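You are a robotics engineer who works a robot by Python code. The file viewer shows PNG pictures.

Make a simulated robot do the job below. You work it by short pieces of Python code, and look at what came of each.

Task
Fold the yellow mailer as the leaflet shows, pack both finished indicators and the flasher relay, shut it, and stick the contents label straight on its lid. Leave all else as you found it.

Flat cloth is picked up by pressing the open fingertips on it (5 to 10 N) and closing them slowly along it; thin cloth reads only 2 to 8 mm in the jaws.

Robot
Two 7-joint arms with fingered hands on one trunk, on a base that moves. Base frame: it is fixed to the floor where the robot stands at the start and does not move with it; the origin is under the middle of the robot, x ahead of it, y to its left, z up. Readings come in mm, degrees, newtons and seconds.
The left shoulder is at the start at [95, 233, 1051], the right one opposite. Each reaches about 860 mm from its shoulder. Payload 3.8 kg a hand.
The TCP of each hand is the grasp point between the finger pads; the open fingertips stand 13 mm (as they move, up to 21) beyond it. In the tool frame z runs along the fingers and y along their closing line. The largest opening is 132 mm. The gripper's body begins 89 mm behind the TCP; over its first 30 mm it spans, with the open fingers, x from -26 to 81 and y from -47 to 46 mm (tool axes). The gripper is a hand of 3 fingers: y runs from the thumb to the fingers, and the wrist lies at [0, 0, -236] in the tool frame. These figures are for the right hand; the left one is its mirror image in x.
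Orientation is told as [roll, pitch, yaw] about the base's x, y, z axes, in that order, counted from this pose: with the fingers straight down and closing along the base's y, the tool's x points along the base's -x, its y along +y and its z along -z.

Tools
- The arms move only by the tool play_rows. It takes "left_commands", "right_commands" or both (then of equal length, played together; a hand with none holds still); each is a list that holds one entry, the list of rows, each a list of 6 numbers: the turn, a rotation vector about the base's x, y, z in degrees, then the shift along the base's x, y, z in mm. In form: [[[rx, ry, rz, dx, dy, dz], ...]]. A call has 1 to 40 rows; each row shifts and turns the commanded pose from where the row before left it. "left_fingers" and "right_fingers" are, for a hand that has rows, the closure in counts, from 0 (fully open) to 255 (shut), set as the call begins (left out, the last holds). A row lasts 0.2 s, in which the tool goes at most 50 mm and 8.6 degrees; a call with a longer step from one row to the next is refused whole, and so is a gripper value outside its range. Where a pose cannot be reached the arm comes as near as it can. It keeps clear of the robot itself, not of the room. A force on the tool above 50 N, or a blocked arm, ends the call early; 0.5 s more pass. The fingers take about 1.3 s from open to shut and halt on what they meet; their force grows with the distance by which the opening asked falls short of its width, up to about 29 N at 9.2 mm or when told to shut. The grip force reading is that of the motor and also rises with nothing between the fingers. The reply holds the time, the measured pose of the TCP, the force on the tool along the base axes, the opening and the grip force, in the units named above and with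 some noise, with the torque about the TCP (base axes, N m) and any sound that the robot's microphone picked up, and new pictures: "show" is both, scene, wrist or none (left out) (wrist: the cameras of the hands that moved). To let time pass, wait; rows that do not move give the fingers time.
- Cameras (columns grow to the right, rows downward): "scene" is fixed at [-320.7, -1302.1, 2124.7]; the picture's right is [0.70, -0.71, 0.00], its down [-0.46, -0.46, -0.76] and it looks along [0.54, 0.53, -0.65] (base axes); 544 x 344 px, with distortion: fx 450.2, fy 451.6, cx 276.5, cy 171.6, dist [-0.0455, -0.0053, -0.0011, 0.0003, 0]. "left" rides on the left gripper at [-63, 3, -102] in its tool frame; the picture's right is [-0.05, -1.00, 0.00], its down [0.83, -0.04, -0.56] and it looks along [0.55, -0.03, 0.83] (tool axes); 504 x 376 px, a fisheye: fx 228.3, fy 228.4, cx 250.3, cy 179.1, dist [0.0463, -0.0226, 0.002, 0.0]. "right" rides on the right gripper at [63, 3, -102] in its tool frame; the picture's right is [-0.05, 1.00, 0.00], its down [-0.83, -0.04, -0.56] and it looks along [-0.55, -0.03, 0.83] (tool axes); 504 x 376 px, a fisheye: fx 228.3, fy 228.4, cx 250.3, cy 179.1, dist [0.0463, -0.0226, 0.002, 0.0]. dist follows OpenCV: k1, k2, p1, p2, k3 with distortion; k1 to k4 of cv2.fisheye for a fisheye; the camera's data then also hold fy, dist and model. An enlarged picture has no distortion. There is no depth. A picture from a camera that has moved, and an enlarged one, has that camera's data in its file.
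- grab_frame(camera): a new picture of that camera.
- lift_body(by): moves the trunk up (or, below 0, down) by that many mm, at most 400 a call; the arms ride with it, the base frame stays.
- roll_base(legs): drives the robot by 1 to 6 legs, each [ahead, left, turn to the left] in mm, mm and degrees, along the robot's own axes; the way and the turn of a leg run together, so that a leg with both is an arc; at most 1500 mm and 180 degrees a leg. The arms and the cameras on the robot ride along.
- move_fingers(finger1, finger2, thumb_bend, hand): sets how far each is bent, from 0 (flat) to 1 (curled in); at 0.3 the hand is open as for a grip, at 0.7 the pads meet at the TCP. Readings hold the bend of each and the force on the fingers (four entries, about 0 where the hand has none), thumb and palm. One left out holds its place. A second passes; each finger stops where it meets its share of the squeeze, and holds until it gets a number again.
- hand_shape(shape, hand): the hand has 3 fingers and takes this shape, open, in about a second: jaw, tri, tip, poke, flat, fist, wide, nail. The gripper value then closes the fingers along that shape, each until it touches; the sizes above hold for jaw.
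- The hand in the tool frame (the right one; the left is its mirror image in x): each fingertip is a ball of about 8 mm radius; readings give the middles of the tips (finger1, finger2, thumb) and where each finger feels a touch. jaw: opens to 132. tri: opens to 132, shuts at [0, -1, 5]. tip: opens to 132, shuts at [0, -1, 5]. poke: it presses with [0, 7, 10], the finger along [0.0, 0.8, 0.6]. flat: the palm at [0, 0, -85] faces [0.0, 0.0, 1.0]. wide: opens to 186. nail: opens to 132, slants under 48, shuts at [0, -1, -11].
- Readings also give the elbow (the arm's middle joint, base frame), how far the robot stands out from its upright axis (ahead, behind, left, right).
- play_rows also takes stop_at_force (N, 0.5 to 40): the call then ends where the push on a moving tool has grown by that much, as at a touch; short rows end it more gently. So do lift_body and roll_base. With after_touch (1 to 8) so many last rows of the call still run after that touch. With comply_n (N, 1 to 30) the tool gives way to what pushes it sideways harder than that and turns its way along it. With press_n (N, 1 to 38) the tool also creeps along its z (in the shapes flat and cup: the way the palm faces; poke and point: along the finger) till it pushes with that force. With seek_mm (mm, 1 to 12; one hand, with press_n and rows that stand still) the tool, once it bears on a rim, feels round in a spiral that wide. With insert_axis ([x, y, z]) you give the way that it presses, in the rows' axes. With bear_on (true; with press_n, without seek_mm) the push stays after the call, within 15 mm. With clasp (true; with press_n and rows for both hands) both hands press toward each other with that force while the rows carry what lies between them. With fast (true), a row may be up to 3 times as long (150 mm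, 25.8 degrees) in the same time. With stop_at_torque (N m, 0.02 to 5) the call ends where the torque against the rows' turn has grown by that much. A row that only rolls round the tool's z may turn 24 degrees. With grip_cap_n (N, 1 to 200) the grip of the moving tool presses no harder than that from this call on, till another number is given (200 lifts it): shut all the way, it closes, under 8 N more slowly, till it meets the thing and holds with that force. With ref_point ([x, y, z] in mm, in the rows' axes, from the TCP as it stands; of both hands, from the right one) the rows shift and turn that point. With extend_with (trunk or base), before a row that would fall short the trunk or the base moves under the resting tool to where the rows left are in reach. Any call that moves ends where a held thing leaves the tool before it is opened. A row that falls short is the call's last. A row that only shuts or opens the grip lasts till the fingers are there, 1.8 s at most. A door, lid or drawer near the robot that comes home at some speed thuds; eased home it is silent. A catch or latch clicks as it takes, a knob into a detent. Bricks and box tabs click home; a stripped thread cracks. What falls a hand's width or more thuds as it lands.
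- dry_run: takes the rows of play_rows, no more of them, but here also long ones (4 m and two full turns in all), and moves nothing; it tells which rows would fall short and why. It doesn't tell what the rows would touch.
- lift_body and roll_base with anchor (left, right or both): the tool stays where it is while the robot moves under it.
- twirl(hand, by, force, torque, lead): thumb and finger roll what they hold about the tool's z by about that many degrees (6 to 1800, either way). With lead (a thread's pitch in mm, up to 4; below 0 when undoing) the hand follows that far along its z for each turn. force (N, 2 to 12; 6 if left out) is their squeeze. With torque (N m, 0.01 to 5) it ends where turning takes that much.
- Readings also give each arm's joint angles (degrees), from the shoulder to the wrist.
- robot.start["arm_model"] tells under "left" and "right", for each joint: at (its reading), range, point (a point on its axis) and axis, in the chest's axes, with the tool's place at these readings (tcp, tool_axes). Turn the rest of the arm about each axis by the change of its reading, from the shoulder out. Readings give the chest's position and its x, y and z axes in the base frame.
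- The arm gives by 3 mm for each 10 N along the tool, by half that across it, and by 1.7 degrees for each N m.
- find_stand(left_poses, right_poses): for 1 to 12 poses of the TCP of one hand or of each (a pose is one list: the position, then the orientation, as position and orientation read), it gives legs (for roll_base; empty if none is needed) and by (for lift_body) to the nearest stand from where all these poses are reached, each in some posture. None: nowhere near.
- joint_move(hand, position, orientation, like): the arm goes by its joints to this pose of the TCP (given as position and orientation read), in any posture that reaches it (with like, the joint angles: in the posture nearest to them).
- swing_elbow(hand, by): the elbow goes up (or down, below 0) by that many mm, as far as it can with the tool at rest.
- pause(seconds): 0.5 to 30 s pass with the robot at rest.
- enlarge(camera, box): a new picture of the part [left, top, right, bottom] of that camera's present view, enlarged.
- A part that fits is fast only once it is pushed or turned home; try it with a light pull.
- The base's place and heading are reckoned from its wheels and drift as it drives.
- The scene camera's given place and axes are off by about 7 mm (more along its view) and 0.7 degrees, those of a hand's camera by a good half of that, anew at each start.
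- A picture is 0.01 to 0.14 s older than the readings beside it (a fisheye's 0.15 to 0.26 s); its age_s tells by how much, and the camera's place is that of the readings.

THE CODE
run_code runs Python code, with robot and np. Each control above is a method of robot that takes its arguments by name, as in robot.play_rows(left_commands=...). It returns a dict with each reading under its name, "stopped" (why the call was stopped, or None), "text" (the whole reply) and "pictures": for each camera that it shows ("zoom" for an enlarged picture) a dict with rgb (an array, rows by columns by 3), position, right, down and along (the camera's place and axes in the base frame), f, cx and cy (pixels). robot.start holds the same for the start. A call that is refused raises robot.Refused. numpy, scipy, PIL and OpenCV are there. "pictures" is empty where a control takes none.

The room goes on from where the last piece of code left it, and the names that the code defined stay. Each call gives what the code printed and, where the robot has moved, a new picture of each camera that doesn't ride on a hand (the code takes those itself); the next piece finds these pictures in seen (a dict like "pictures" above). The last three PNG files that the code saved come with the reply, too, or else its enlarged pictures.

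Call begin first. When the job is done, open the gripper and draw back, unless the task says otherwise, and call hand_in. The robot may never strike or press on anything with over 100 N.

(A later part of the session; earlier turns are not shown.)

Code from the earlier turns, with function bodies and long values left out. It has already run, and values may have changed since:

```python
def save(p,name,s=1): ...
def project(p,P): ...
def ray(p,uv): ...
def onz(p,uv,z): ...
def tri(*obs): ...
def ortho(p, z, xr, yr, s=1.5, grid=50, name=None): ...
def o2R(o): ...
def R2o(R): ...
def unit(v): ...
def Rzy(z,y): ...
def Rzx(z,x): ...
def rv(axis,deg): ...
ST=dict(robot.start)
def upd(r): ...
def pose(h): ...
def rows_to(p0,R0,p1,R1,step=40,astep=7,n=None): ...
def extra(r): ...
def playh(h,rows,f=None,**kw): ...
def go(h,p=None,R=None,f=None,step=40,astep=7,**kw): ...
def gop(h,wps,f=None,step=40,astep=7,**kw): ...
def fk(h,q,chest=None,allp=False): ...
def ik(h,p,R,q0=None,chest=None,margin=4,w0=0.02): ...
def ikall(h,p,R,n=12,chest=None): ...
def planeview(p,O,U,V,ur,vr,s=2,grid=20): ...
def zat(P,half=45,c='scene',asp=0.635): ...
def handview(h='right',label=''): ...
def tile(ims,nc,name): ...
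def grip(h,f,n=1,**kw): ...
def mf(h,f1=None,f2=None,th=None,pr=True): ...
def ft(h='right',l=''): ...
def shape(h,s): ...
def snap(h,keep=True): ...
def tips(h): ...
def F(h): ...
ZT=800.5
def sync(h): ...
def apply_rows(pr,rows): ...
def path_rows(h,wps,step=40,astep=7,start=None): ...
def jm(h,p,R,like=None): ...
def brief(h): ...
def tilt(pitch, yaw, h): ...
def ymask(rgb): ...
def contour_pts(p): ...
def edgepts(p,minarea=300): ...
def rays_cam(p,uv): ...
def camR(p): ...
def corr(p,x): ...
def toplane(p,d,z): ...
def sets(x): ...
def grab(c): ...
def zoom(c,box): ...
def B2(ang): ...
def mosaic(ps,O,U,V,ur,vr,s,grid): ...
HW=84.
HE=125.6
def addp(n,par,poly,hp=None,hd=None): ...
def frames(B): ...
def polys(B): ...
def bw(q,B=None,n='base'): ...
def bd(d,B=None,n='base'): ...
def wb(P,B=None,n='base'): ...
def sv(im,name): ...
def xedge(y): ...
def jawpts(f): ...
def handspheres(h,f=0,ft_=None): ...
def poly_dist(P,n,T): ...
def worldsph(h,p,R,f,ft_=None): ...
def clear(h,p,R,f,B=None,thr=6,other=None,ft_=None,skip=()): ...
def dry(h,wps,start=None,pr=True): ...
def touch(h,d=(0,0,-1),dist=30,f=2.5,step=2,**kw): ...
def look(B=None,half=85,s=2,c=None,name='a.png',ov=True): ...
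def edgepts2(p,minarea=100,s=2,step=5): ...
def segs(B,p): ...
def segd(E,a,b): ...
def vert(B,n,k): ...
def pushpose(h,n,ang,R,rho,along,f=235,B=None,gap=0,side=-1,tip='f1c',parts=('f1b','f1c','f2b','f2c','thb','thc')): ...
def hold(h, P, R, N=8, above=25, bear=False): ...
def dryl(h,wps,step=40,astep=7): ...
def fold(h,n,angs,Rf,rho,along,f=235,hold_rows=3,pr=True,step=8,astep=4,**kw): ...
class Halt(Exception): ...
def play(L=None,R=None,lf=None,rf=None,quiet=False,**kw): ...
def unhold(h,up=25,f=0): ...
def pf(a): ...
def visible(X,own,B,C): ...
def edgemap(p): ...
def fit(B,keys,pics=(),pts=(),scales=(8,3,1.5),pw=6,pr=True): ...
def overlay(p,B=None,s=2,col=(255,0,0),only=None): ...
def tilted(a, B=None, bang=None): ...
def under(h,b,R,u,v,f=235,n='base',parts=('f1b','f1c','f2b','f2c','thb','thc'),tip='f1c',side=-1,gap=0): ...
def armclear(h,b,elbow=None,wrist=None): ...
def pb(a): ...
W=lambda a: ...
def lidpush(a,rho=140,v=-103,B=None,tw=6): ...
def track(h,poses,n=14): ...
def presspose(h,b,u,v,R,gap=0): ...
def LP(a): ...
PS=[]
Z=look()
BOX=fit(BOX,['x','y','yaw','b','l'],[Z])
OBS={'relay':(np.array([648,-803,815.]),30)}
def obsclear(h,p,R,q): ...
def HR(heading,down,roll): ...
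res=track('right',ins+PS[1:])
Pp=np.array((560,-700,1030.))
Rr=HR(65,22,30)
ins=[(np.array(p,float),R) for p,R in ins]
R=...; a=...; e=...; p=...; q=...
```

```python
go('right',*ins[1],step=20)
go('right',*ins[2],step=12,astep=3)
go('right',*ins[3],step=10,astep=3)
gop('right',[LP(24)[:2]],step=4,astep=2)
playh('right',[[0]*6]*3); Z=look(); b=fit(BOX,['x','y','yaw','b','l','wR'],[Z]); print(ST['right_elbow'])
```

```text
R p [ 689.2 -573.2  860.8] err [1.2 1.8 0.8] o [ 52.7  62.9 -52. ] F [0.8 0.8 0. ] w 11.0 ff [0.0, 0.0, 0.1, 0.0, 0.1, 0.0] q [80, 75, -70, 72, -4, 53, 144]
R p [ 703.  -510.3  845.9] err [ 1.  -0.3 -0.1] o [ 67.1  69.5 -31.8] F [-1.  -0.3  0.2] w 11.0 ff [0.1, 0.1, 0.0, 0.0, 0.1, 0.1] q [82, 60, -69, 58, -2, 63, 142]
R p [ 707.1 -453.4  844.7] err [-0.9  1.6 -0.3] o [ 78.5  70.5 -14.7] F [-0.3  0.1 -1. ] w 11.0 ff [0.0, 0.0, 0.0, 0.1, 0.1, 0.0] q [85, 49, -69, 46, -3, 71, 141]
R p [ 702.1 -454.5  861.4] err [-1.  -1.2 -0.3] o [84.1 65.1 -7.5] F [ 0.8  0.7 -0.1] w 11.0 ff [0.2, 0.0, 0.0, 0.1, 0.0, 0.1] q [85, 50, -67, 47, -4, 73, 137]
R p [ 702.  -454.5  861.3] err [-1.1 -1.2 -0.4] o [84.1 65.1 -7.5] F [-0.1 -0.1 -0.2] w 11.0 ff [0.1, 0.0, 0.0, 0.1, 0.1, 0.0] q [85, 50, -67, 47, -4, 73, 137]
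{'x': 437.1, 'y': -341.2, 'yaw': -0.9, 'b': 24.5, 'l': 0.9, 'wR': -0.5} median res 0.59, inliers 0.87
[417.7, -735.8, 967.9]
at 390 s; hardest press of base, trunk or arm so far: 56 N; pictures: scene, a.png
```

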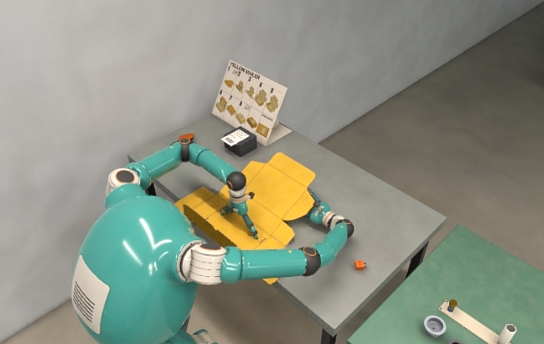

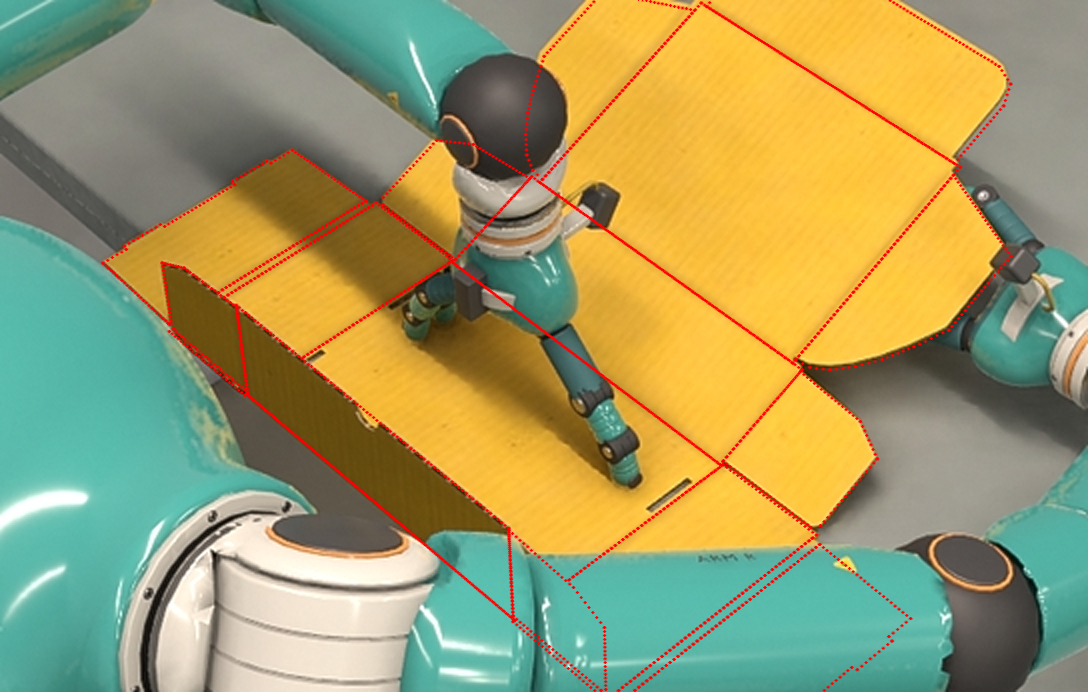

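```python
unhold('left',18); grip('left',25,quiet=True)
Rl=tilt(8,-0.9,'left')
hold('left',bw((0,0,1)),Rl,N=16,bear=True,above=14)
Z=look(); BOX=fit(BOX,['x','y','yaw','b'],[Z])
for a in (80,90,95,100):
    p,R,b=LP(a); b['l']=8; print(a,clear('left',*pose('left'),-70,b,thr=25,skip=('base',)),armclear('left',b))
for a in (30,38,46,55,65,75,85):
    playh('right',path_rows('right',[LP(a)[:2]],8,3)+[[0]*6]*3,quiet=True)
    print(a,'F',F('right'),ST['right_finger forces'],'left',pose('left')[0],F('left'),ST['right_elbow'])
    if np.linalg.norm(F('right'))>10 or pose('left')[0][2]>809: break
Z=look(c=bw((60,0,120)),half=95); b=fit(dict(BOX,b=a-3,l=6),['x','y','yaw','b','l','wR'],[Z],scales=(15,6,3,1.5)); sv(overlay(Z,b),'a.png')
```

```text
L p [ 437.2 -342.2  802.9] err [0. 0. 0.] o [ 0.1 -7.8 -1. ] F [-1.   0.4 13.3] w 165.2 ff [1.1, 7.8, 0.0, 0.1, 8.1, 0.0] q [102, 39, -72, 124, -106, 95, 15]
{'x': 436.9, 'y': -341.4, 'yaw': -0.9, 'b': 24.7} median res 0.66, inliers 0.84
80 table/f1b:19.5 table/f1c:3 table/f2b:16.3 table/f2c:-0.2 table/thb:17.6 table/thc:2.1 (51, 'wL')
90 l/cam:4.2 table/f1b:19.5 table/f1c:3 table/f2b:16.3 table/f2c:-0.2 table/thb:17.6 table/thc:2.1 (16, 'wL')
95 b/cam:23.3 l/cam:-7.6 l/wrist:24.9 t/wrist:23.8 table/f1b:19.5 table/f1c:3 table/f2b:16.3 table/f2c:-0.2 table/thb:17.6 table/thc:2.1 (-1, 'wL')
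100 b/cam:20.3 l/cam:-16.9 l/wrist:4.3 t/wrist:1.4 table/f1b:19.5 table/f1c:3 table/f2b:16.3 table/f2c:-0.2 table/thb:17.6 table/thc:2.1 (-20, 'l')
30 F [ 0.3  0.1 -0.3] [0.3, 0.0, 0.0, 0.0, 0.0, 0.1] left [ 438.2 -342.7  802.2] [-1.5 -1.  15.3] [398.5, -758.6, 972.3]
38 F [ 0.4 -0.   0.1] [0.5, 0.0, 0.0, 0.0, 0.0, 0.0] left [ 438.2 -342.3  802.5] [-0.8 -0.6 15.7] [385.9, -779.7, 973.9]
46 F [ 0.7 -0.4 -0.7] [0.9, 0.0, 0.0, 0.1, 0.1, 0.0] left [ 438.2 -342.5  802.6] [-0.7 -0.6 15.7] [368.9, -796.2, 970.4]
55 F [ 1.6 -0.1 -0.1] [1.7, 0.0, 0.1, 0.0, 0.1, 0.0] left [ 438.3 -342.7  802.2] [-1.1 -0.9 15.4] [354.1, -809.0, 965.2]
65 F [ 1.7 -0.4  0. ] [1.7, 0.0, 0.1, 0.0, 0.0, 0.0] left [ 438.3 -342.5  802.1] [-0.8 -0.6 14.7] [340.7, -825.7, 969.2]
75 F [ 1.9  0.3 -0.3] [1.6, 0.1, 0.1, 0.0, 0.0, 0.0] left [ 438.3 -342.5  802.1] [-1.1 -0.9 15.3] [331.9, -838.0, 975.4]
85 F [ 1.2 -0.4 -0.5] [1.5, 0.0, 0.0, 0.0, 0.0, 0.0] left [ 438.3 -342.5  802.1] [-0.6 -0.6 14.7] [314.3, -844.7, 975.8]
{'x': 436.5, 'y': -341.6, 'yaw': -0.9, 'b': 83.7, 'l': 4.7, 'wR': 1.4} median res 0.66, inliers 0.84
at 409 s; hardest press of base, trunk or arm so far: 56 N; pictures: scene, a.png
```

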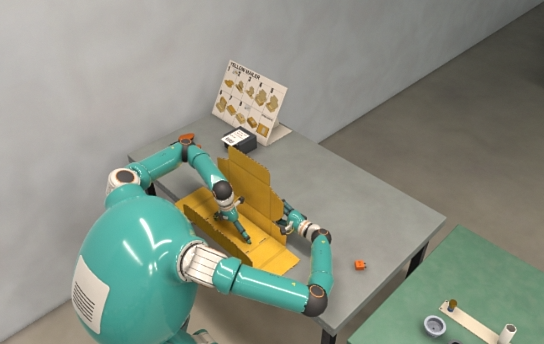

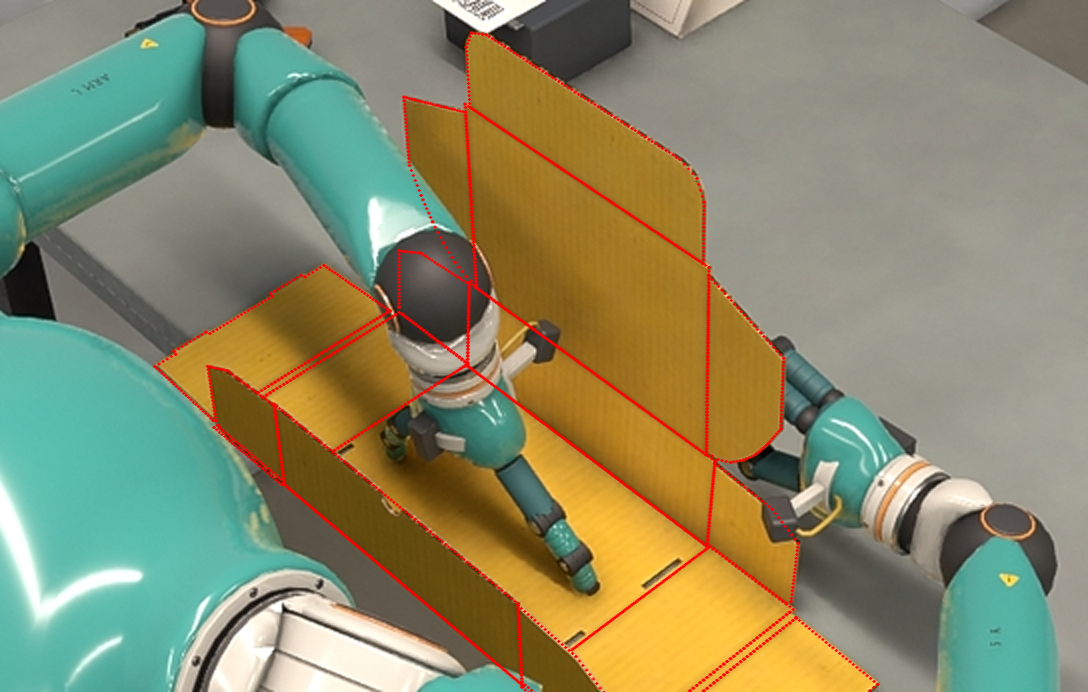

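```python
gop('right',[LP(a)[:2] for a in (75,65,55,48)],step=10,astep=3)
Z=look(c=bw((60,0,80)),half=95); BOX=fit(dict(BOX,b=52,l=1),['x','y','yaw','b','l'],[Z],scales=(15,6,3,1.5)); sv(overlay(Z),'a.png')
unhold('left',30); go('left',(437,-342,930),tilt(5,-0.9,'left'),quiet=True)
Rh=tilt(12,-91,'left'); Ph=bw((20,258,1))
for q in ikall('left',Ph,Rh,6): print(q)
dry('left',[((440,-200,930),tilt(8,-45,'left')),(Ph+(0,0,60),Rh),(Ph,Rh)])
```

```text
R p [ 625.6 -450.9  891.4] err [-2.1 -0.1 -0.9] o [92.2 41.1  2.5] F [-0.1 -0.1  0.5] w 9.8 ff [0.1, 0.1, 0.0, 0.0, 0.1, 0.0] q [75, 61, -58, 75, -5, 64, 114]
{'x': 436.8, 'y': -341.5, 'yaw': -0.9, 'b': 49.5, 'l': 1.1} median res 0.52, inliers 0.86
[ 44.7  72.2 -10.7 126.5  85.8 -96.1  52.5]
[ 72.3  94.1 -51.7 128.   96.2 -69.5  52.1]
[  65.7   92.3  -43.6  127.7  -84.7   72.3 -127.7]
[ 45.9  75.5 -13.8 126.5  87.4 -92.4  52.8]
every row is in reach
at 414 s; hardest press of base, trunk or arm so far: 56 N; pictures: scene, a.png
```

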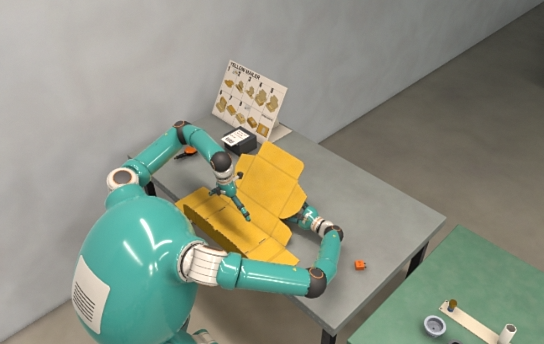

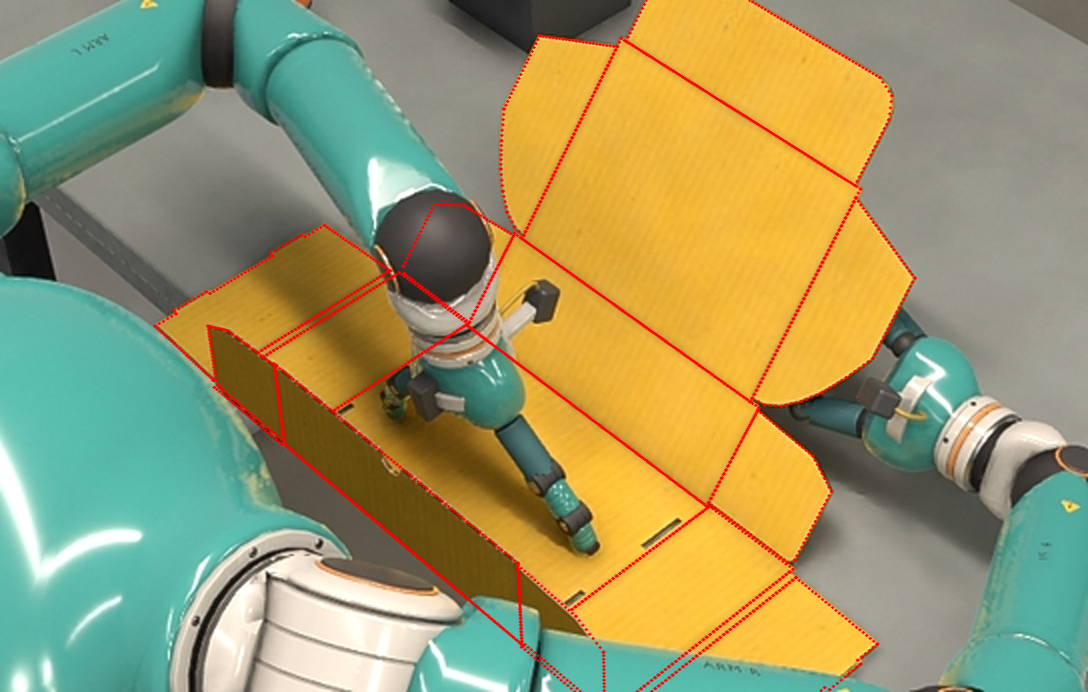

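```python
go('left',(440,-200,930),tilt(12,-45,'left'),quiet=True)
r=upd(robot.roll_base(legs=[[-80,0,0]],anchor='both')); extra(r); sync('left'); sync('right'); brief('left'); brief('right'); print(ST['robot x, y, heading'],ST['chest position'])
shape('left','jaw'); grip('left',50,quiet=True); print(ST['left_fingertips'])
Rh=tilt(27,-91,'left'); Ph=bw((10,256,1))
assert dry('left',[(Ph+(0,0,90),Rh),(Ph+(0,0,15),Rh)])
go('left',Ph+(0,0,90),Rh,quiet=True)
hold('left',Ph,Rh,N=22,bear=True); print(np.array([wb(t) for t in tips('left')]),ST['left_elbow'])
Z=look(c=bw((60,0,80)),half=95); BOX=fit(BOX,['x','y','yaw','b'],[Z]); sv(overlay(Z),'a.png')
for a in (80,100,115,130):
    p,R,b=LP(a); b['l']=5; print(a,clear('left',*pose('left'),50,b,thr=25,skip=('iL',)),armclear('left',b),'|',clear('right',p,R,235,b,thr=10,skip=('l','wR')))
dry('right',[LP(a)[:2] for a in (60,80,100,115,132)])
```

```text
L p [ 439.8 -198.6  921.9] err [0. 0. 0.] o [ -0.1 -11.9 -45.3] F [0.1 0.2 0.7] w 184.8 ff [0.0, 0.0, 0.1, 0.0, 0.1, 0.0] q [98, 72, -51, 123, -87, 91, -60]
R p [ 623.8 -450.1  892.9] err [0. 0. 0.] o [92.2 41.   2.5] F [-0.2  0.   0. ] w 9.9 ff [0.1, 0.1, 0.0, 0.1, 0.0, 0.1] q [86, 45, -61, 39, -8, 81, 116]
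[-17.6, -349.8, -0.4] [21.1, -347.5, 1075.4]
[[-12.8, 58.4, 6.3], [12.0, 58.6, 6.2], [-0.3, -60.3, 5.0]]
every row is in reach
L p [452.1 -89.6 819.6] err [0. 0. 0.] o [  2.3 -26.6 -91.3] F [-3.3  4.3 15. ] w 105.3 ff [0.1, 18.4, 0.0, 0.0, 1.8, 0.0] q [66, 88, -43, 110, -72, 66, -146]
[[ 72.4 240.   20.4]
 [ 73.8 261.6  10.4]
 [-50.9 249.5  11.9]] [199.1, 185.8, 1062.8]
{'x': 431.3, 'y': -341.4, 'yaw': -3.2, 'b': 46.7} median res 0.46, inliers 0.98
80 table/f1c:14.2 table/f2b:19.4 table/f2c:3.4 table/thb:23.7 table/thc:8 (158, 'wL') | 
100 table/f1c:14.2 table/f2b:19.4 table/f2c:3.4 table/thb:23.7 table/thc:8 (129, 'wL') | 
115 table/f1c:14.2 table/f2b:19.4 table/f2c:3.4 table/thb:23.7 table/thc:8 (128, 'wL') | 
130 table/f1c:14.2 table/f2b:19.4 table/f2c:3.4 table/thb:23.7 table/thc:8 (145, 'wL') | 
every row is in reach
at 426 s; hardest press of base, trunk or arm so far: 56 N; pictures: scene, a.png
```

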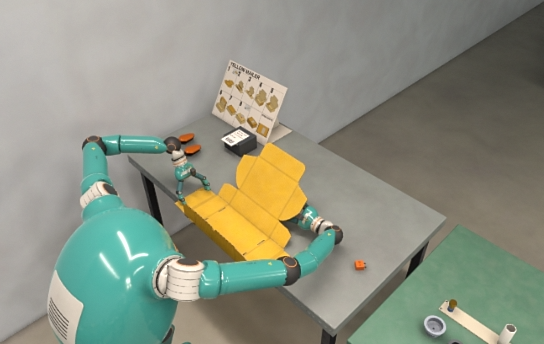

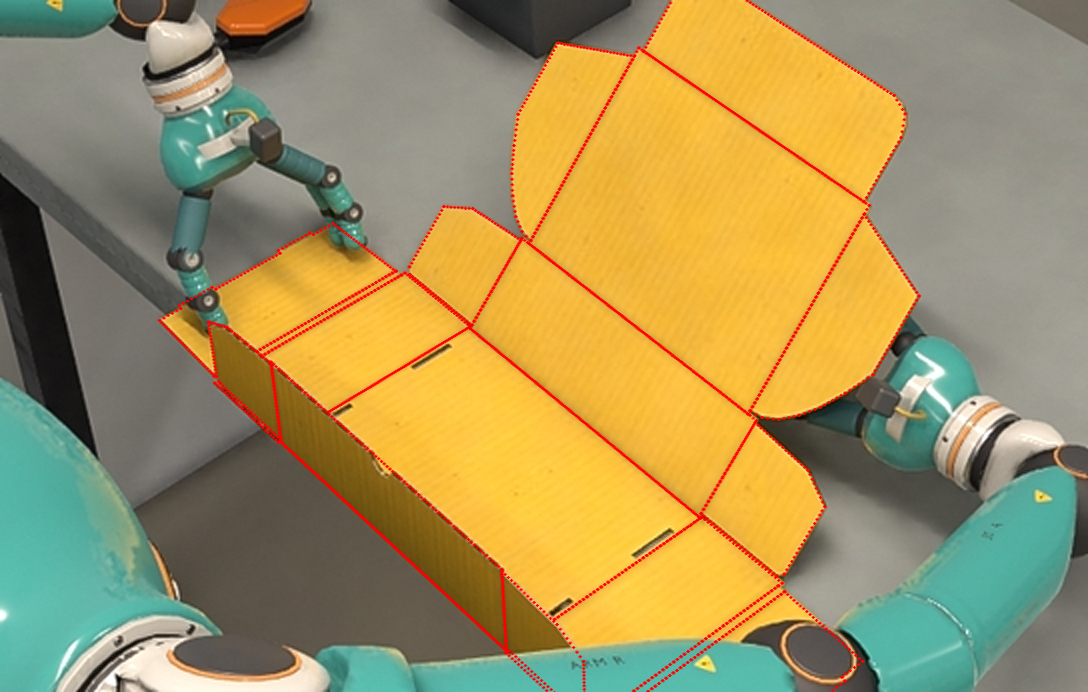

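```python
r=playh('left',[[0,-0.5,0,0,0,0]]*3+[[0]*6]*6,press_n=28,bear_on=True)
def pushlid(angs):
    for a in angs:
        playh('right',path_rows('right',[LP(a)[:2]],8,3)+[[0]*6]*3,quiet=True)
        print(a,'F',F('right'),ST['right_finger forces'],'left',pose('left')[0],F('left'),ST['left_finger forces'])
        if np.linalg.norm(F('right'))>8: break
    return a
a=pushlid((55,65,75,85,95))
Z=look(c=bw((40,0,120)),half=100); b=fit(dict(BOX,b=a-3,l=5),['x','y','yaw','b','l'],[Z],scales=(15,6,3,1.5)); sv(overlay(Z,b),'a.png')
```

```text
L p [452.1 -91.1 819.7] err [0. 0. 0.] o [  2.7 -26.6 -91.8] F [-1.2  8.2 27.2] w 106.0 ff [0.0, 14.8, 0.0, 0.0, 13.5, 0.1] q [66, 88, -43, 110, -72, 66, -146]
55 F [ 0.5  0.  -0.1] [0.4, 0.0, 0.0, 0.0, 0.1, 0.0] left [451.8 -91.3 819.5] [-1.4  8.4 27.9] [0.0, 14.2, 0.0, 0.1, 13.4, 0.1]
65 F [ 0.7  0.2 -0.4] [0.6, 0.1, 0.0, 0.0, 0.0, 0.0] left [451.8 -91.5 819.6] [-1.8  8.  27.9] [0.0, 14.3, 0.0, 0.1, 13.6, 0.0]
75 F [ 0.9 -0.4 -0.6] [1.0, 0.0, 0.0, 0.1, 0.0, 0.0] left [452.  -91.6 819.5] [-1.4  7.4 27.5] [0.0, 13.5, 0.1, 0.0, 14.3, 0.0]
85 F [ 1.2 -0.6  0.4] [1.2, 0.0, 0.0, 0.1, 0.0, 0.1] left [452.3 -91.5 818.9] [-1.1  7.5 27.6] [0.1, 14.1, 0.0, 0.0, 13.5, 0.0]
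95 F [1.1 0.1 0.8] [1.4, 0.1, 0.1, 0.0, 0.0, 0.0] left [452.3 -91.6 818.8] [-0.6  7.6 27.1] [0.0, 14.5, 0.0, 0.1, 13.0, 0.0]
{'x': 429.4, 'y': -342.9, 'yaw': -3.5, 'b': 92.2, 'l': 3.5} median res 0.60, inliers 0.98
at 438 s; hardest press of base, trunk or arm so far: 56 N; pictures: scene, a.png
```

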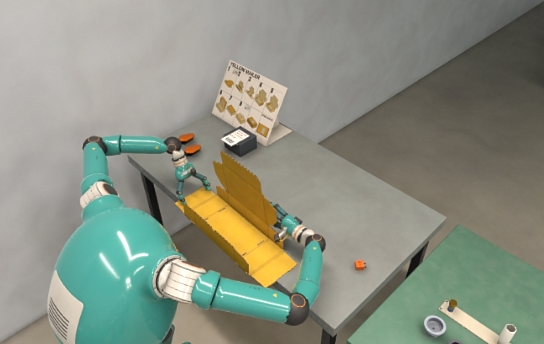

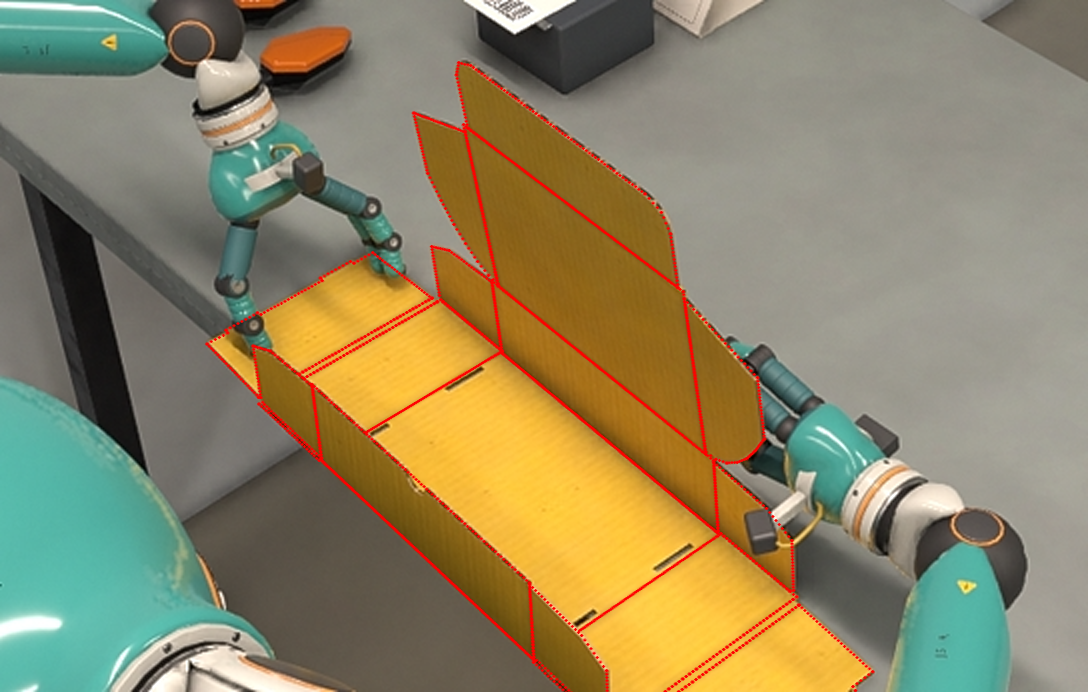

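```python
BOX.update(x=b['x'],y=b['y'],yaw=b['yaw'])
a=pushlid((105,115,123,130))
Z=look(c=bw((0,0,100)),half=100); b=fit(dict(BOX,b=a-2,l=5),['x','y','yaw','b','l'],[Z],scales=(15,6,3,1.5)); sv(overlay(Z,b),'a.png')
```

```text
105 F [1.3 0.8 0.8] [1.4, 0.0, 0.1, 0.0, 0.0, 0.0] left [452.3 -91.6 818.9] [-1.   6.6 27.6] [0.0, 13.9, 0.1, 0.0, 13.8, 0.0]
115 F [ 1.1 -0.5  0.7] [1.1, 0.0, 0.0, 0.1, 0.0, 0.1] left [452.3 -91.7 818.9] [-1.2  7.5 28. ] [0.0, 13.7, 0.0, 0.0, 13.8, 0.1]
123 F [1.5 0.2 1. ] [1.3, 0.1, 0.0, 0.0, 0.0, 0.1] left [452.6 -91.7 819.1] [-0.1  7.3 28. ] [0.1, 14.0, 0.0, 0.1, 13.8, 0.0]
130 F [ 0.9 -0.3  1. ] [1.2, 0.0, 0.1, 0.0, 0.1, 0.0] left [452.7 -91.7 819. ] [-0.3  6.8 27.5] [0.0, 13.8, 0.0, 0.1, 13.9, 0.0]
{'x': 428.9, 'y': -341.4, 'yaw': -3.9, 'b': 125.6, 'l': 7.6} median res 0.77, inliers 0.84
at 444 s; hardest press of base, trunk or arm so far: 56 N; pictures: scene, a.png
```

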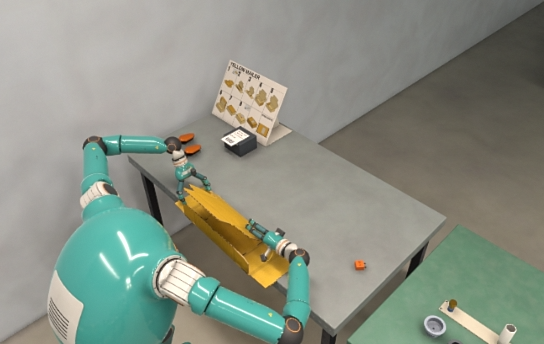

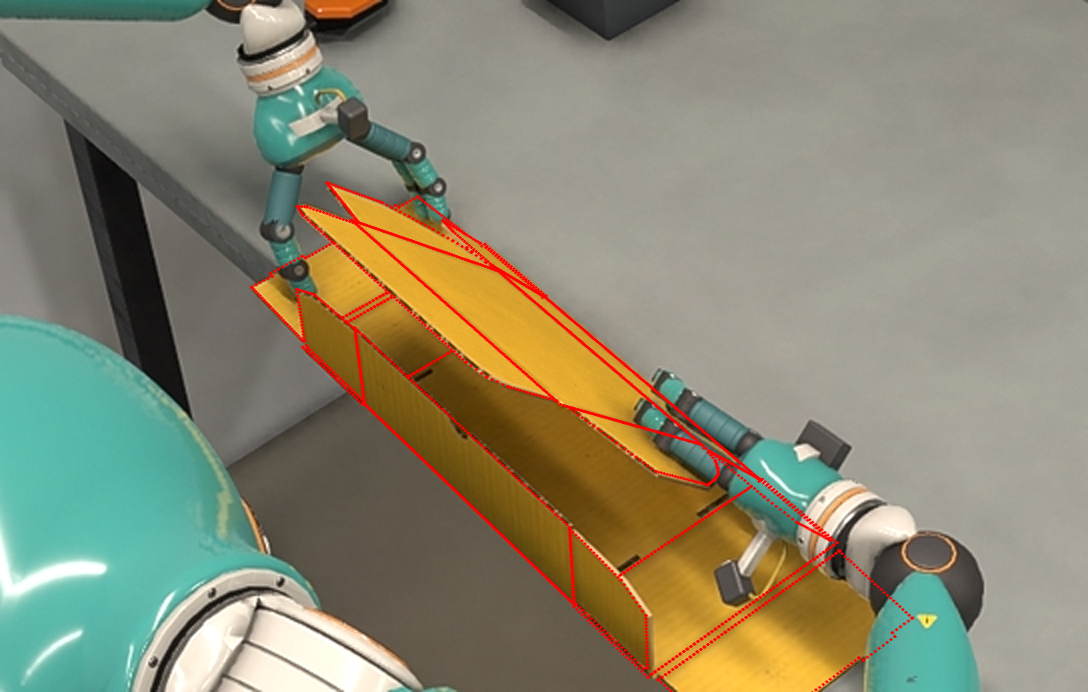

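```python
a=pushlid((133,))
gop('right',[LP(a)[:2] for a in (120,110,100,90,80)],step=8,astep=3)
Z=look(c=bw((30,0,120)),half=100); BOX=fit(dict(BOX,b=89,l=1),['x','y','yaw','b','l','f'],[Z],scales=(15,6,3,1.5)); sv(overlay(Z),'a.png')
```

```text
133 F [ 1.1 -0.2  0.9] [1.2, 0.0, 0.0, 0.1, 0.0, 0.1] left [452.7 -91.7 819. ] [-0.2  6.8 27.4] [0.0, 14.0, 0.0, 0.0, 13.5, 0.0]
R p [ 550.2 -457.1  919.6] err [ 1.9 -0.3 -1.4] o [90.3  8.8 -0.4] F [-1.4 -0.3  0.3] w 10.0 ff [0.0, 0.0, 0.1, 0.0, 0.0, 0.1] q [72, 62, -50, 77, -11, 62, 89]
{'x': 428.8, 'y': -343.1, 'yaw': -3.5, 'b': 96.5, 'l': 2.0, 'f': 92.4} median res 0.59, inliers 0.95
at 450 s; hardest press of base, trunk or arm so far: 56 N; pictures: scene, a.png
```

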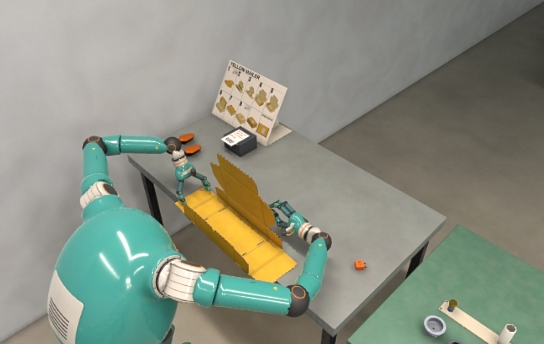

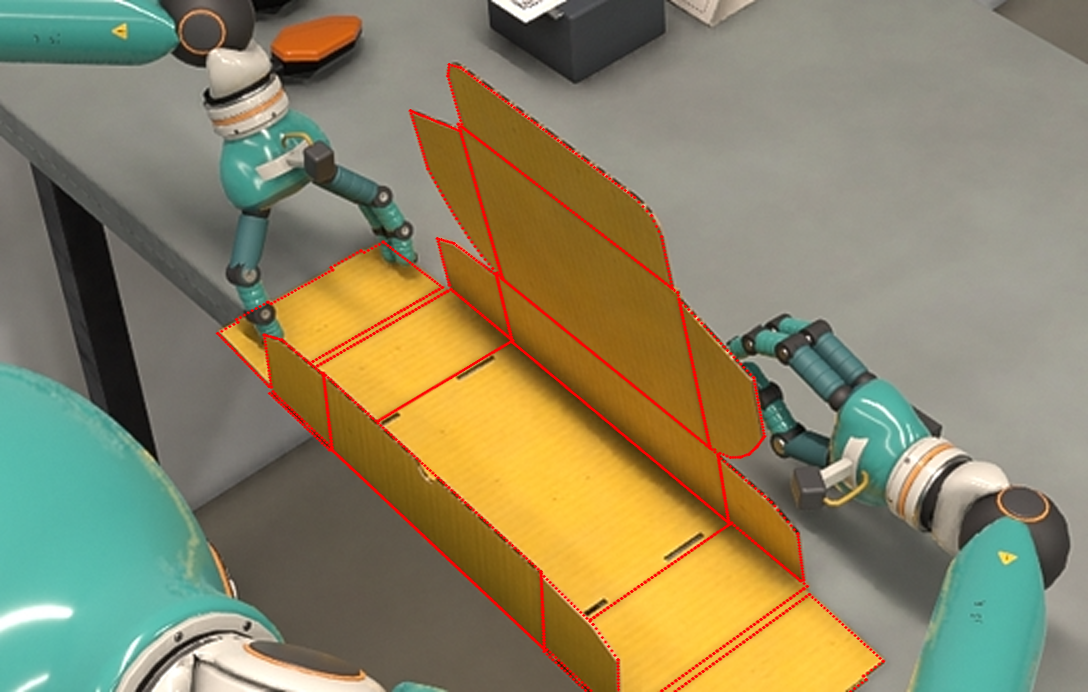

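```python
def LR(h,lean,B=None,head=0):
    # hand leaning in from its own side, jaw plane upright, camera toward the robot
    s=1 if h=='right' else -1; Rb=rv((0,0,1),(B or BOX)['yaw']+head*s)
    z=np.array([0,s*np.sin(np.radians(lean)),-np.cos(np.radians(lean))])
    return Rb@Rzx(z,(-s,0,0))
def earpose(h,n,a,R,rho=58,zc=30,f=235,B=None,gap=0):
    b=dict(B or BOX); b[n]=a; sg=-1 if n[1]=='f' else 1; s_=1 if n[2]=='L' else -1
    return under(h,b,R,sg*(HW+zc),s_*(HE+rho),f,n=n,tip='thc',gap=gap),b
p,R=pose('right')
go('right',p-R[:,2]*110+(10,0,10),quiet=True)
unhold('left',40,f=40)
Rl=tilt(20,-3.5,'left'); Ph=bw((8,42,1))
wl=[(pose('left')[0]+(-10,0,60),None),((400,-200,930),tilt(22,-45,'left')),(Ph+(-10,0,110),Rl),(Ph+(0,0,40),Rl)]
for (p0,R0),(p1,R1) in zip([pose('left')]+wl,wl):
    print(p1,clear('left',p1,R1 if R1 is not None else pose('left')[1],50,thr=15))
assert dry('left',wl)
gop('left',wl,f=50,step=25,quiet=True)
hold('left',Ph,Rl,N=15,bear=True); print(np.array([wb(t) for t in tips('left')]),clear('left',*pose('left'),50,thr=25,skip=('base',)),armclear('left',BOX))
Z=look(c=bw((30,0,120)),half=100); BOX=fit(BOX,['x','y','yaw','b','f'],[Z]); sv(overlay(Z),'a.png')
Re=LR('right',45)
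for n in ('efR','ebR'):
    for a in (-10,0,30,60,90,110,130):
        p,b=earpose('right',n,a,Re,B=dict(BOX,f=90,b=91,efR=90)); print(n,a,wb(p),clear('right',p,Re,235,b,other=('left',*pose('left'),50),thr=8))
```

```text
[438.4 -93.7 904.4] 
(400, -200, 930) 
[ 429.4 -301.6  913. ] l/cam:9.1 t/cam:8.2
[ 439.4 -301.6  843. ] l/cam:8.7
every row is in reach
L p [ 437.9 -307.4  818.7] err [0. 0. 0.] o [  2.  -20.9  -4.3] F [-2.5 -2.1 11.7] w 106.2 ff [0.0, 13.1, 0.0, 0.0, 1.9, 0.0] q [100, 45, -70, 123, -118, 96, 4]
[[ 20.3  96.7  18.1]
 [ -2.5  98.9   9.8]
 [  7.5 -26.3  10.8]] f/lamp:22.8 l/cam:15.5 sL/f2c:22.8 table/f1c:11.8 table/f2b:20 table/f2c:3.2 table/thb:21.6 table/thc:4.4 (77, 't')
{'x': 428.7, 'y': -344.1, 'yaw': -3.3, 'b': 96.3, 'f': 91.3} median res 0.64, inliers 0.92
efR -10 [-112.3 -174.5   39.2] efR/f2b:0 efR/f2c:0.4 efR/thb:5.3 efR/thc:5.8
efR 0 [-105.5 -178.7   39.2] efR/f2b:-0 efR/f2c:0.5
efR 30 [ -80.8 -185.8   39.2] efR/f2b:-0 efR/f2c:0.5
efR 60 [ -50.1 -177.9   39.2] efR/f2b:-0 efR/f2c:0.5
efR 90 [ -26.  -149.9   39.2] efR/f1b:0 efR/f1c:0.5 efR/f2b:0 efR/f2c:0.5
efR 110 [ -18.5 -131.1   39.2] efR/f1b:-0 efR/f1c:0.5
efR 130 [ -18.8 -108.2   39.2] efR/f1b:-0 efR/f1c:0.5
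ebR -10 [ 111.1 -174.7   39.7] ebR/f1b:0.1 ebR/f1c:0 ebR/thb:4.6 ebR/thc:5.1
ebR 0 [ 104.4 -178.7   39.6] ebR/f1b:0 ebR/f1c:0.2
ebR 30 [  79.8 -185.5   39.1] ebR/f1b:-0 ebR/f1c:0.5
ebR 60 [  49.4 -177.7   38.6] ebR/f1b:-0 ebR/f1c:0.5
ebR 90 [  25.5 -149.9   38.2] ebR/f1b:0 ebR/f1c:0.5 ebR/f2b:0 ebR/f2c:0.5
ebR 110 [  17.9 -131.3   38. ] efR/f1b:5 efR/f1c:3 ebR/f2b:0 ebR/f2c:0.5
ebR 130 [  18.  -108.5   38. ] ebR/f2b:0 ebR/f2c:0.5
at 460 s; hardest press of base, trunk or arm so far: 56 N; pictures: scene, a.png
```

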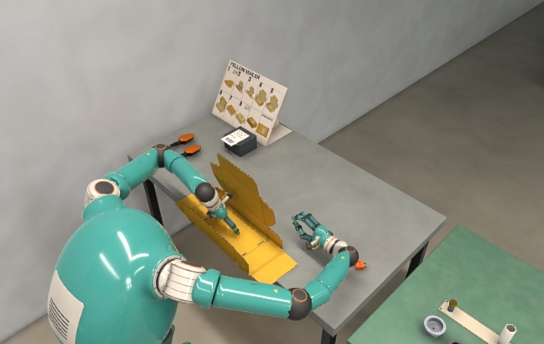

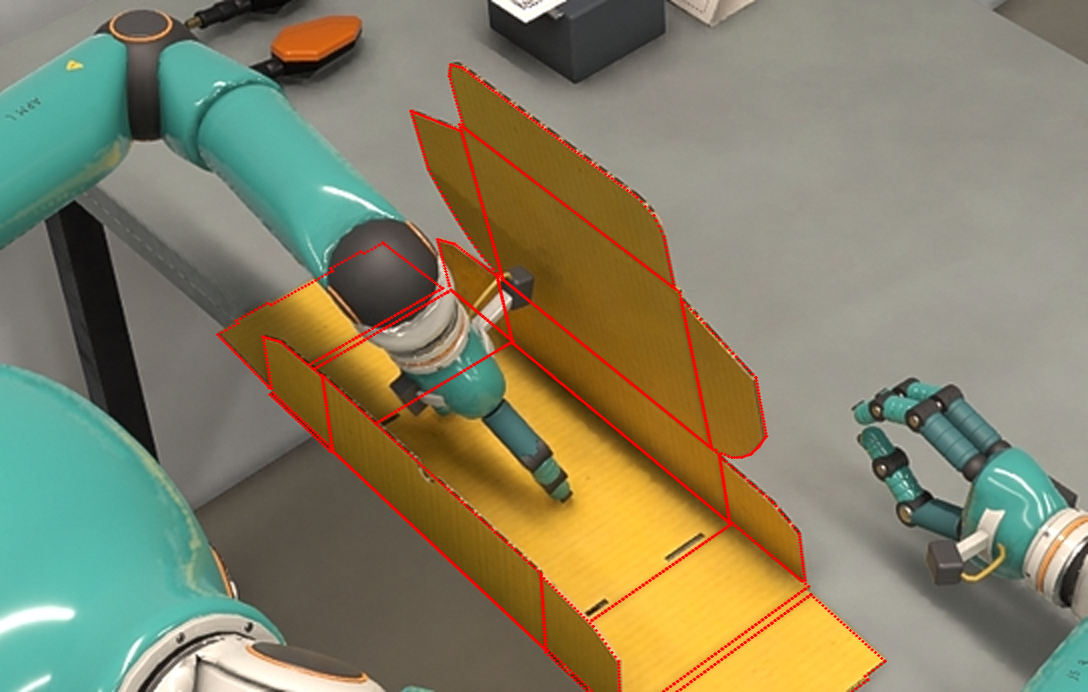

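```python
def evenhold(h,N,bear=True):
    for i in range(4):
        ff=ST[h+'_finger forces']; d=ff[0]+ff[1]-ff[4]
        if abs(d)<0.35*N: break
        R=pose(h)[1]; ax=unit(np.cross(R[:,1],[0,0,1])); L=np.linalg.norm(np.subtract(*np.array(ST[h+'_fingertips'])[1:]))
        w=ax*np.clip(d*0.08*120/L,-1.5,1.5)
        playh(h,[list(w/2)+[0,0,0]]*2+[[0]*6]*5,press_n=N,quiet=True,**(dict(bear_on=True) if bear else {}))
    print('hold',ST[h+'_finger forces'])
evenhold('left',15)
def sweep(h,poses,labels,step=8,astep=3,fmax=10):
    o='left' if h=='right' else 'right'
    for w,a in zip(poses,labels):
        playh(h,path_rows(h,w if isinstance(w,list) else [w],step,astep)+[[0]*6]*2,quiet=True)
        print(a,'F',F(h),ST[h+'_finger forces'],'other',pose(o)[0],F(o))
        if np.linalg.norm(F(h))>fmax: print('force'); return False
    return True
Bn=dict(BOX,b=93)
EW=lambda n,a,rho=57:(earpose('right',n,a,Re,rho=rho,B=Bn)[0],Re)
p0=EW('ebR',-15)[0]
wps=[(p0+(15,-50,40),Re),(p0,Re)]
assert dry('right',wps+[EW('ebR',a) for a in (30,60,90,130)])
gop('right',wps,step=20)
A=(0,15,30,45,60,75,90,105,118,128)
sweep('right',[EW('ebR',a) for a in A],A)
Z=look(c=bw((20,-60,60)),half=70); b=fit(dict(BOX,ebR=128,b=93),['x','y','yaw','b','ebR'],[Z]); sv(overlay(Z,b),'a.png')
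```

```text
hold [0.1, 8.2, 0.1, 0.0, 5.6, 0.0]
every row is in reach
R p [ 529.8 -520.1  838.9] err [-1.2  1.9 -3.8] o [44.9 -0.1 -3.4] F [0.3 0.2 0.1] w 10.0 ff [0.0, 0.1, 0.0, 0.1, 0.1, 0.1] q [87, 76, -65, 92, -51, 56, 113]
0 F [-0.1  0.2  0.1] [0.1, 0.0, 0.1, 0.0, 0.0, 0.0] other [ 438.7 -306.9  819.1] [-2.9 -0.5 14.3]
15 F [1.2 0.6 0.1] [0.8, 0.1, 0.0, 0.1, 0.0, 0.1] other [ 438.7 -306.9  819. ] [-3.3 -0.7 14.6]
30 F [ 4.6 -0.1  0.8] [4.6, 0.0, 0.0, 0.0, 0.1, 0.0] other [ 438.4 -307.5  818.2] [-5.5  1.4 15.8]
45 F [ 7.  -3.5  4.1] [9.4, 0.0, 0.0, 0.0, 0.1, 0.1] other [ 437.3 -307.4  818.9] [-5.7  1.8 15.4]
60 F [ 6.8 -6.5  3.8] [9.1, 0.1, 0.1, 0.0, 0.1, 0.1] other [ 438.  -307.5  820.1] [-4.8  4.7 15.4]
force
{'x': 415.1, 'y': -337.6, 'yaw': -10.4, 'b': 99.6, 'ebR': 216.3} median res 0.79, inliers 0.78
at 472 s; hardest press of base, trunk or arm so far: 56 N; pictures: scene, a.png
```

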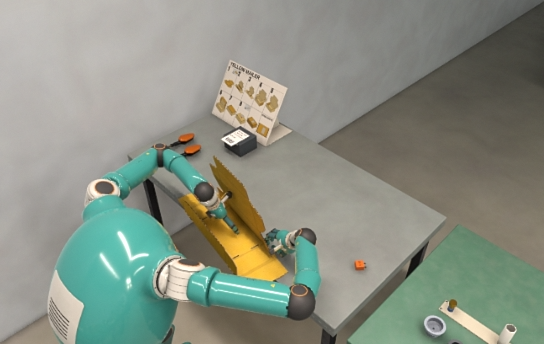

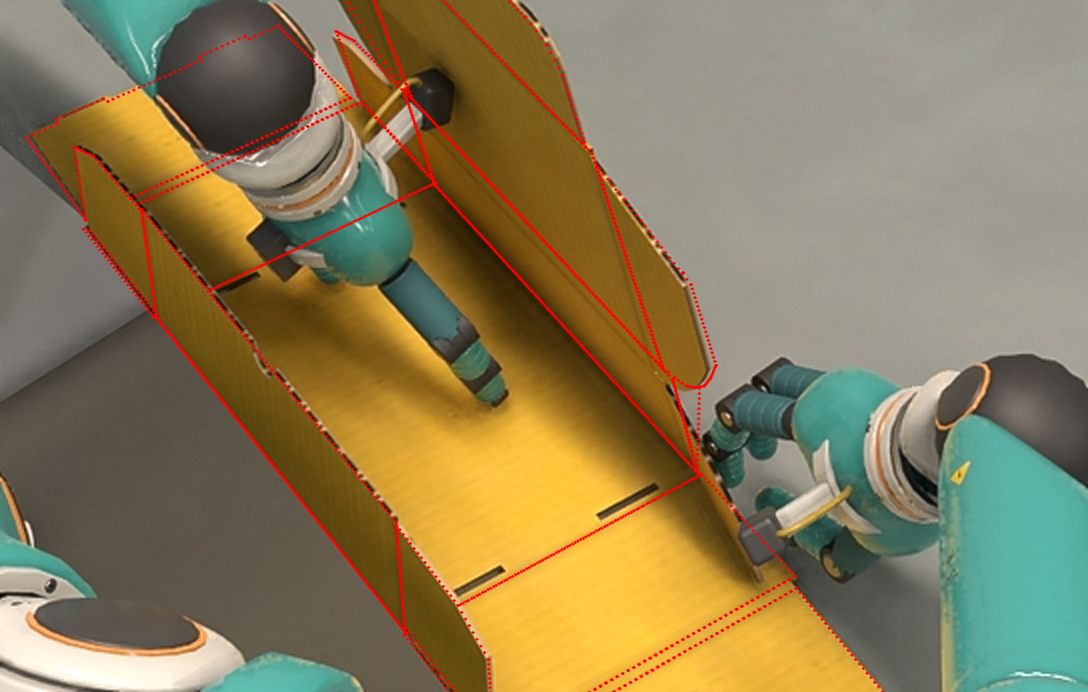

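```python
gop('right',[EW('ebR',a) for a in (45,30,10,-15)]+[(EW('ebR',-15)[0]+(20,-40,40),Re)],step=10)
Z=look(c=bw((30,0,100)),half=100); BOX=fit(dict(BOX,x=415,y=-338,yaw=-10,ebR=3),['x','y','yaw','b','l','f','ebR'],[Z]); sv(overlay(Z),'a.png'); brief('left')
```

```text
R p [ 550.2 -562.2  881.8] err [-0.8 -0.2 -0.9] o [44.7  0.  -3.2] F [-0.6 -0.1 -0.1] w 10.3 ff [0.0, 0.0, 0.1, 0.0, 0.0, 0.0] q [89, 78, -62, 85, -48, 65, 110]
{'x': 414.9, 'y': -337.9, 'yaw': -10.6, 'b': 95.9, 'l': -0.5, 'f': 91.2, 'ebR': 2.3} median res 0.65, inliers 0.91
L p [ 439.2 -307.3  818.9] err [ 0.6 -0.4 -0.1] o [  2.  -21.   -4.5] F [-5.2  1.  16.2] w 106.6 ff [0.0, 7.1, 0.0, 0.0, 8.3, 0.0] q [100, 45, -70, 123, -118, 96, 4]
at 476 s; hardest press of base, trunk or arm so far: 56 N; pictures: scene, a.png
```

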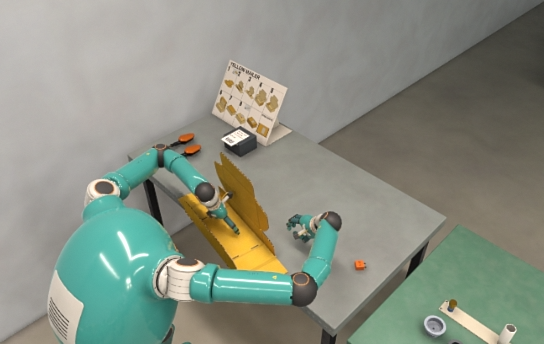

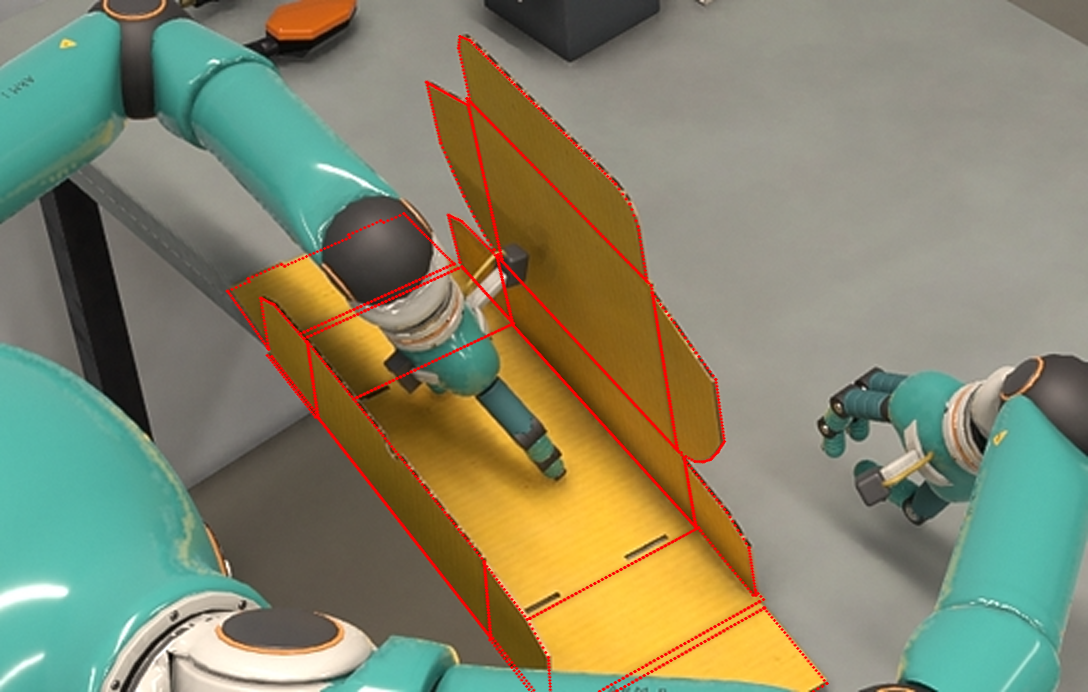

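```python
unhold('left',25,f=0)
shape('left','wide'); grip('left',25,quiet=True)
Rl=tilt(16,BOX['yaw'],'left'); Ph=bw((4,28,1))
hold('left',Ph,Rl,N=14,above=12); evenhold('left',14,bear=False)
print(clear('left',*pose('left'),-70,thr=15,skip=('base',)))
def drag(h,dx,dy,dyaw,N=14,bear=True):
    # move the box centre by dx,dy and turn it by dyaw
    c=bw((0,0,0)); p=pose(h)[0]; d=rv((0,0,1),dyaw)@(p-c)+c+(dx,dy,0)-p
    n=int(max(np.linalg.norm(d)/7,abs(dyaw)/1.2,2))+1
    playh(h,[[0,0,dyaw/n,d[0]/n,d[1]/n,0]]*n+[[0]*6]*2,press_n=N,**(dict(bear_on=True) if bear else {}))
    BOX['x']+=dx*0.85; BOX['y']+=dy*0.85; BOX['yaw']+=dyaw*0.85
drag('left',34,-6,11)
Z=look(c=bw((30,0,100)),half=100); BOX=fit(BOX,['x','y','yaw','b','l','f'],[Z],scales=(15,6,3,1.5)); sv(overlay(Z),'a.png')
def lidback(a,rho=135,v=-100,B=None):
    b=dict(B or BOX); b['b']=a; N=bd((0,0,1),b,'l'); z=bd((0,1,0),b,'l')*np.cos(np.radians(8))-N*np.sin(np.radians(8))
    R=Rzx(z,N); return under('right',b,R,HW+rho,v,n='l',side=1,tip='f2c'),R,b
for a in (103,96,80,65,55):
    p,R,b=lidback(a); print(a,wb(p),clear('right',p,R,235,b,other=('left',*pose('left'),-70)))
```

```text
L p [ 426.8 -312.3  802.9] err [0. 0. 0.] o [  0.6 -15.9 -10.9] F [-1.7  1.3 10.8] w 170.4 ff [0.0, 8.0, 0.0, 0.1, 5.3, 0.0] q [98, 46, -70, 122, -115, 92, -5]
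hold [0.0, 8.0, 0.0, 0.1, 5.3, 0.0]
l/cam:10.3 sL/f1c:4.6 sL/f2c:-0.5 table/f1c:5.3 table/f2b:14.6 table/f2c:-1.3 table/thc:1.1
L p [ 455.2 -317.5  804.1] err [0. 0. 0.] o [  0.3 -16.   -0.3] F [-3.3  1.2 13.3] w 169.2 ff [0.1, 6.6, 0.0, 0.0, 6.0, 0.0] q [99, 43, -69, 115, -115, 94, 1]
{'x': 432.8, 'y': -340.5, 'yaw': -6.2, 'b': 94.1, 'l': -0.5, 'f': 90.8} median res 0.72, inliers 0.87
103 [  35.6 -102.3  116.3] l/f2b:1 l/f2c:-0 wR/f2a:4.6 wR/f2b:1.9 wR/f2c:3.4
96 [  50.1 -102.3  121.3] l/f2b:1 l/f2c:-0 wR/f2a:4.6 wR/f2b:1.9 wR/f2c:3.4
80 [  84.9 -102.3  126. ] l/f2b:1 l/f2c:0 wR/f2a:4.6 wR/f2b:1.9 wR/f2c:3.4
65 [ 117.4 -102.3  121.4] l/f2b:1 l/f2c:-0 wR/f2a:4.6 wR/f2b:1.9 wR/f2c:3.4
55 [ 138.  -102.3  113.8] l/f2b:1 l/f2c:0 wR/f2a:4.6 wR/f2b:1.9 wR/f2c:3.4
at 485 s; hardest press of base, trunk or arm so far: 56 N; pictures: scene, a.png
```

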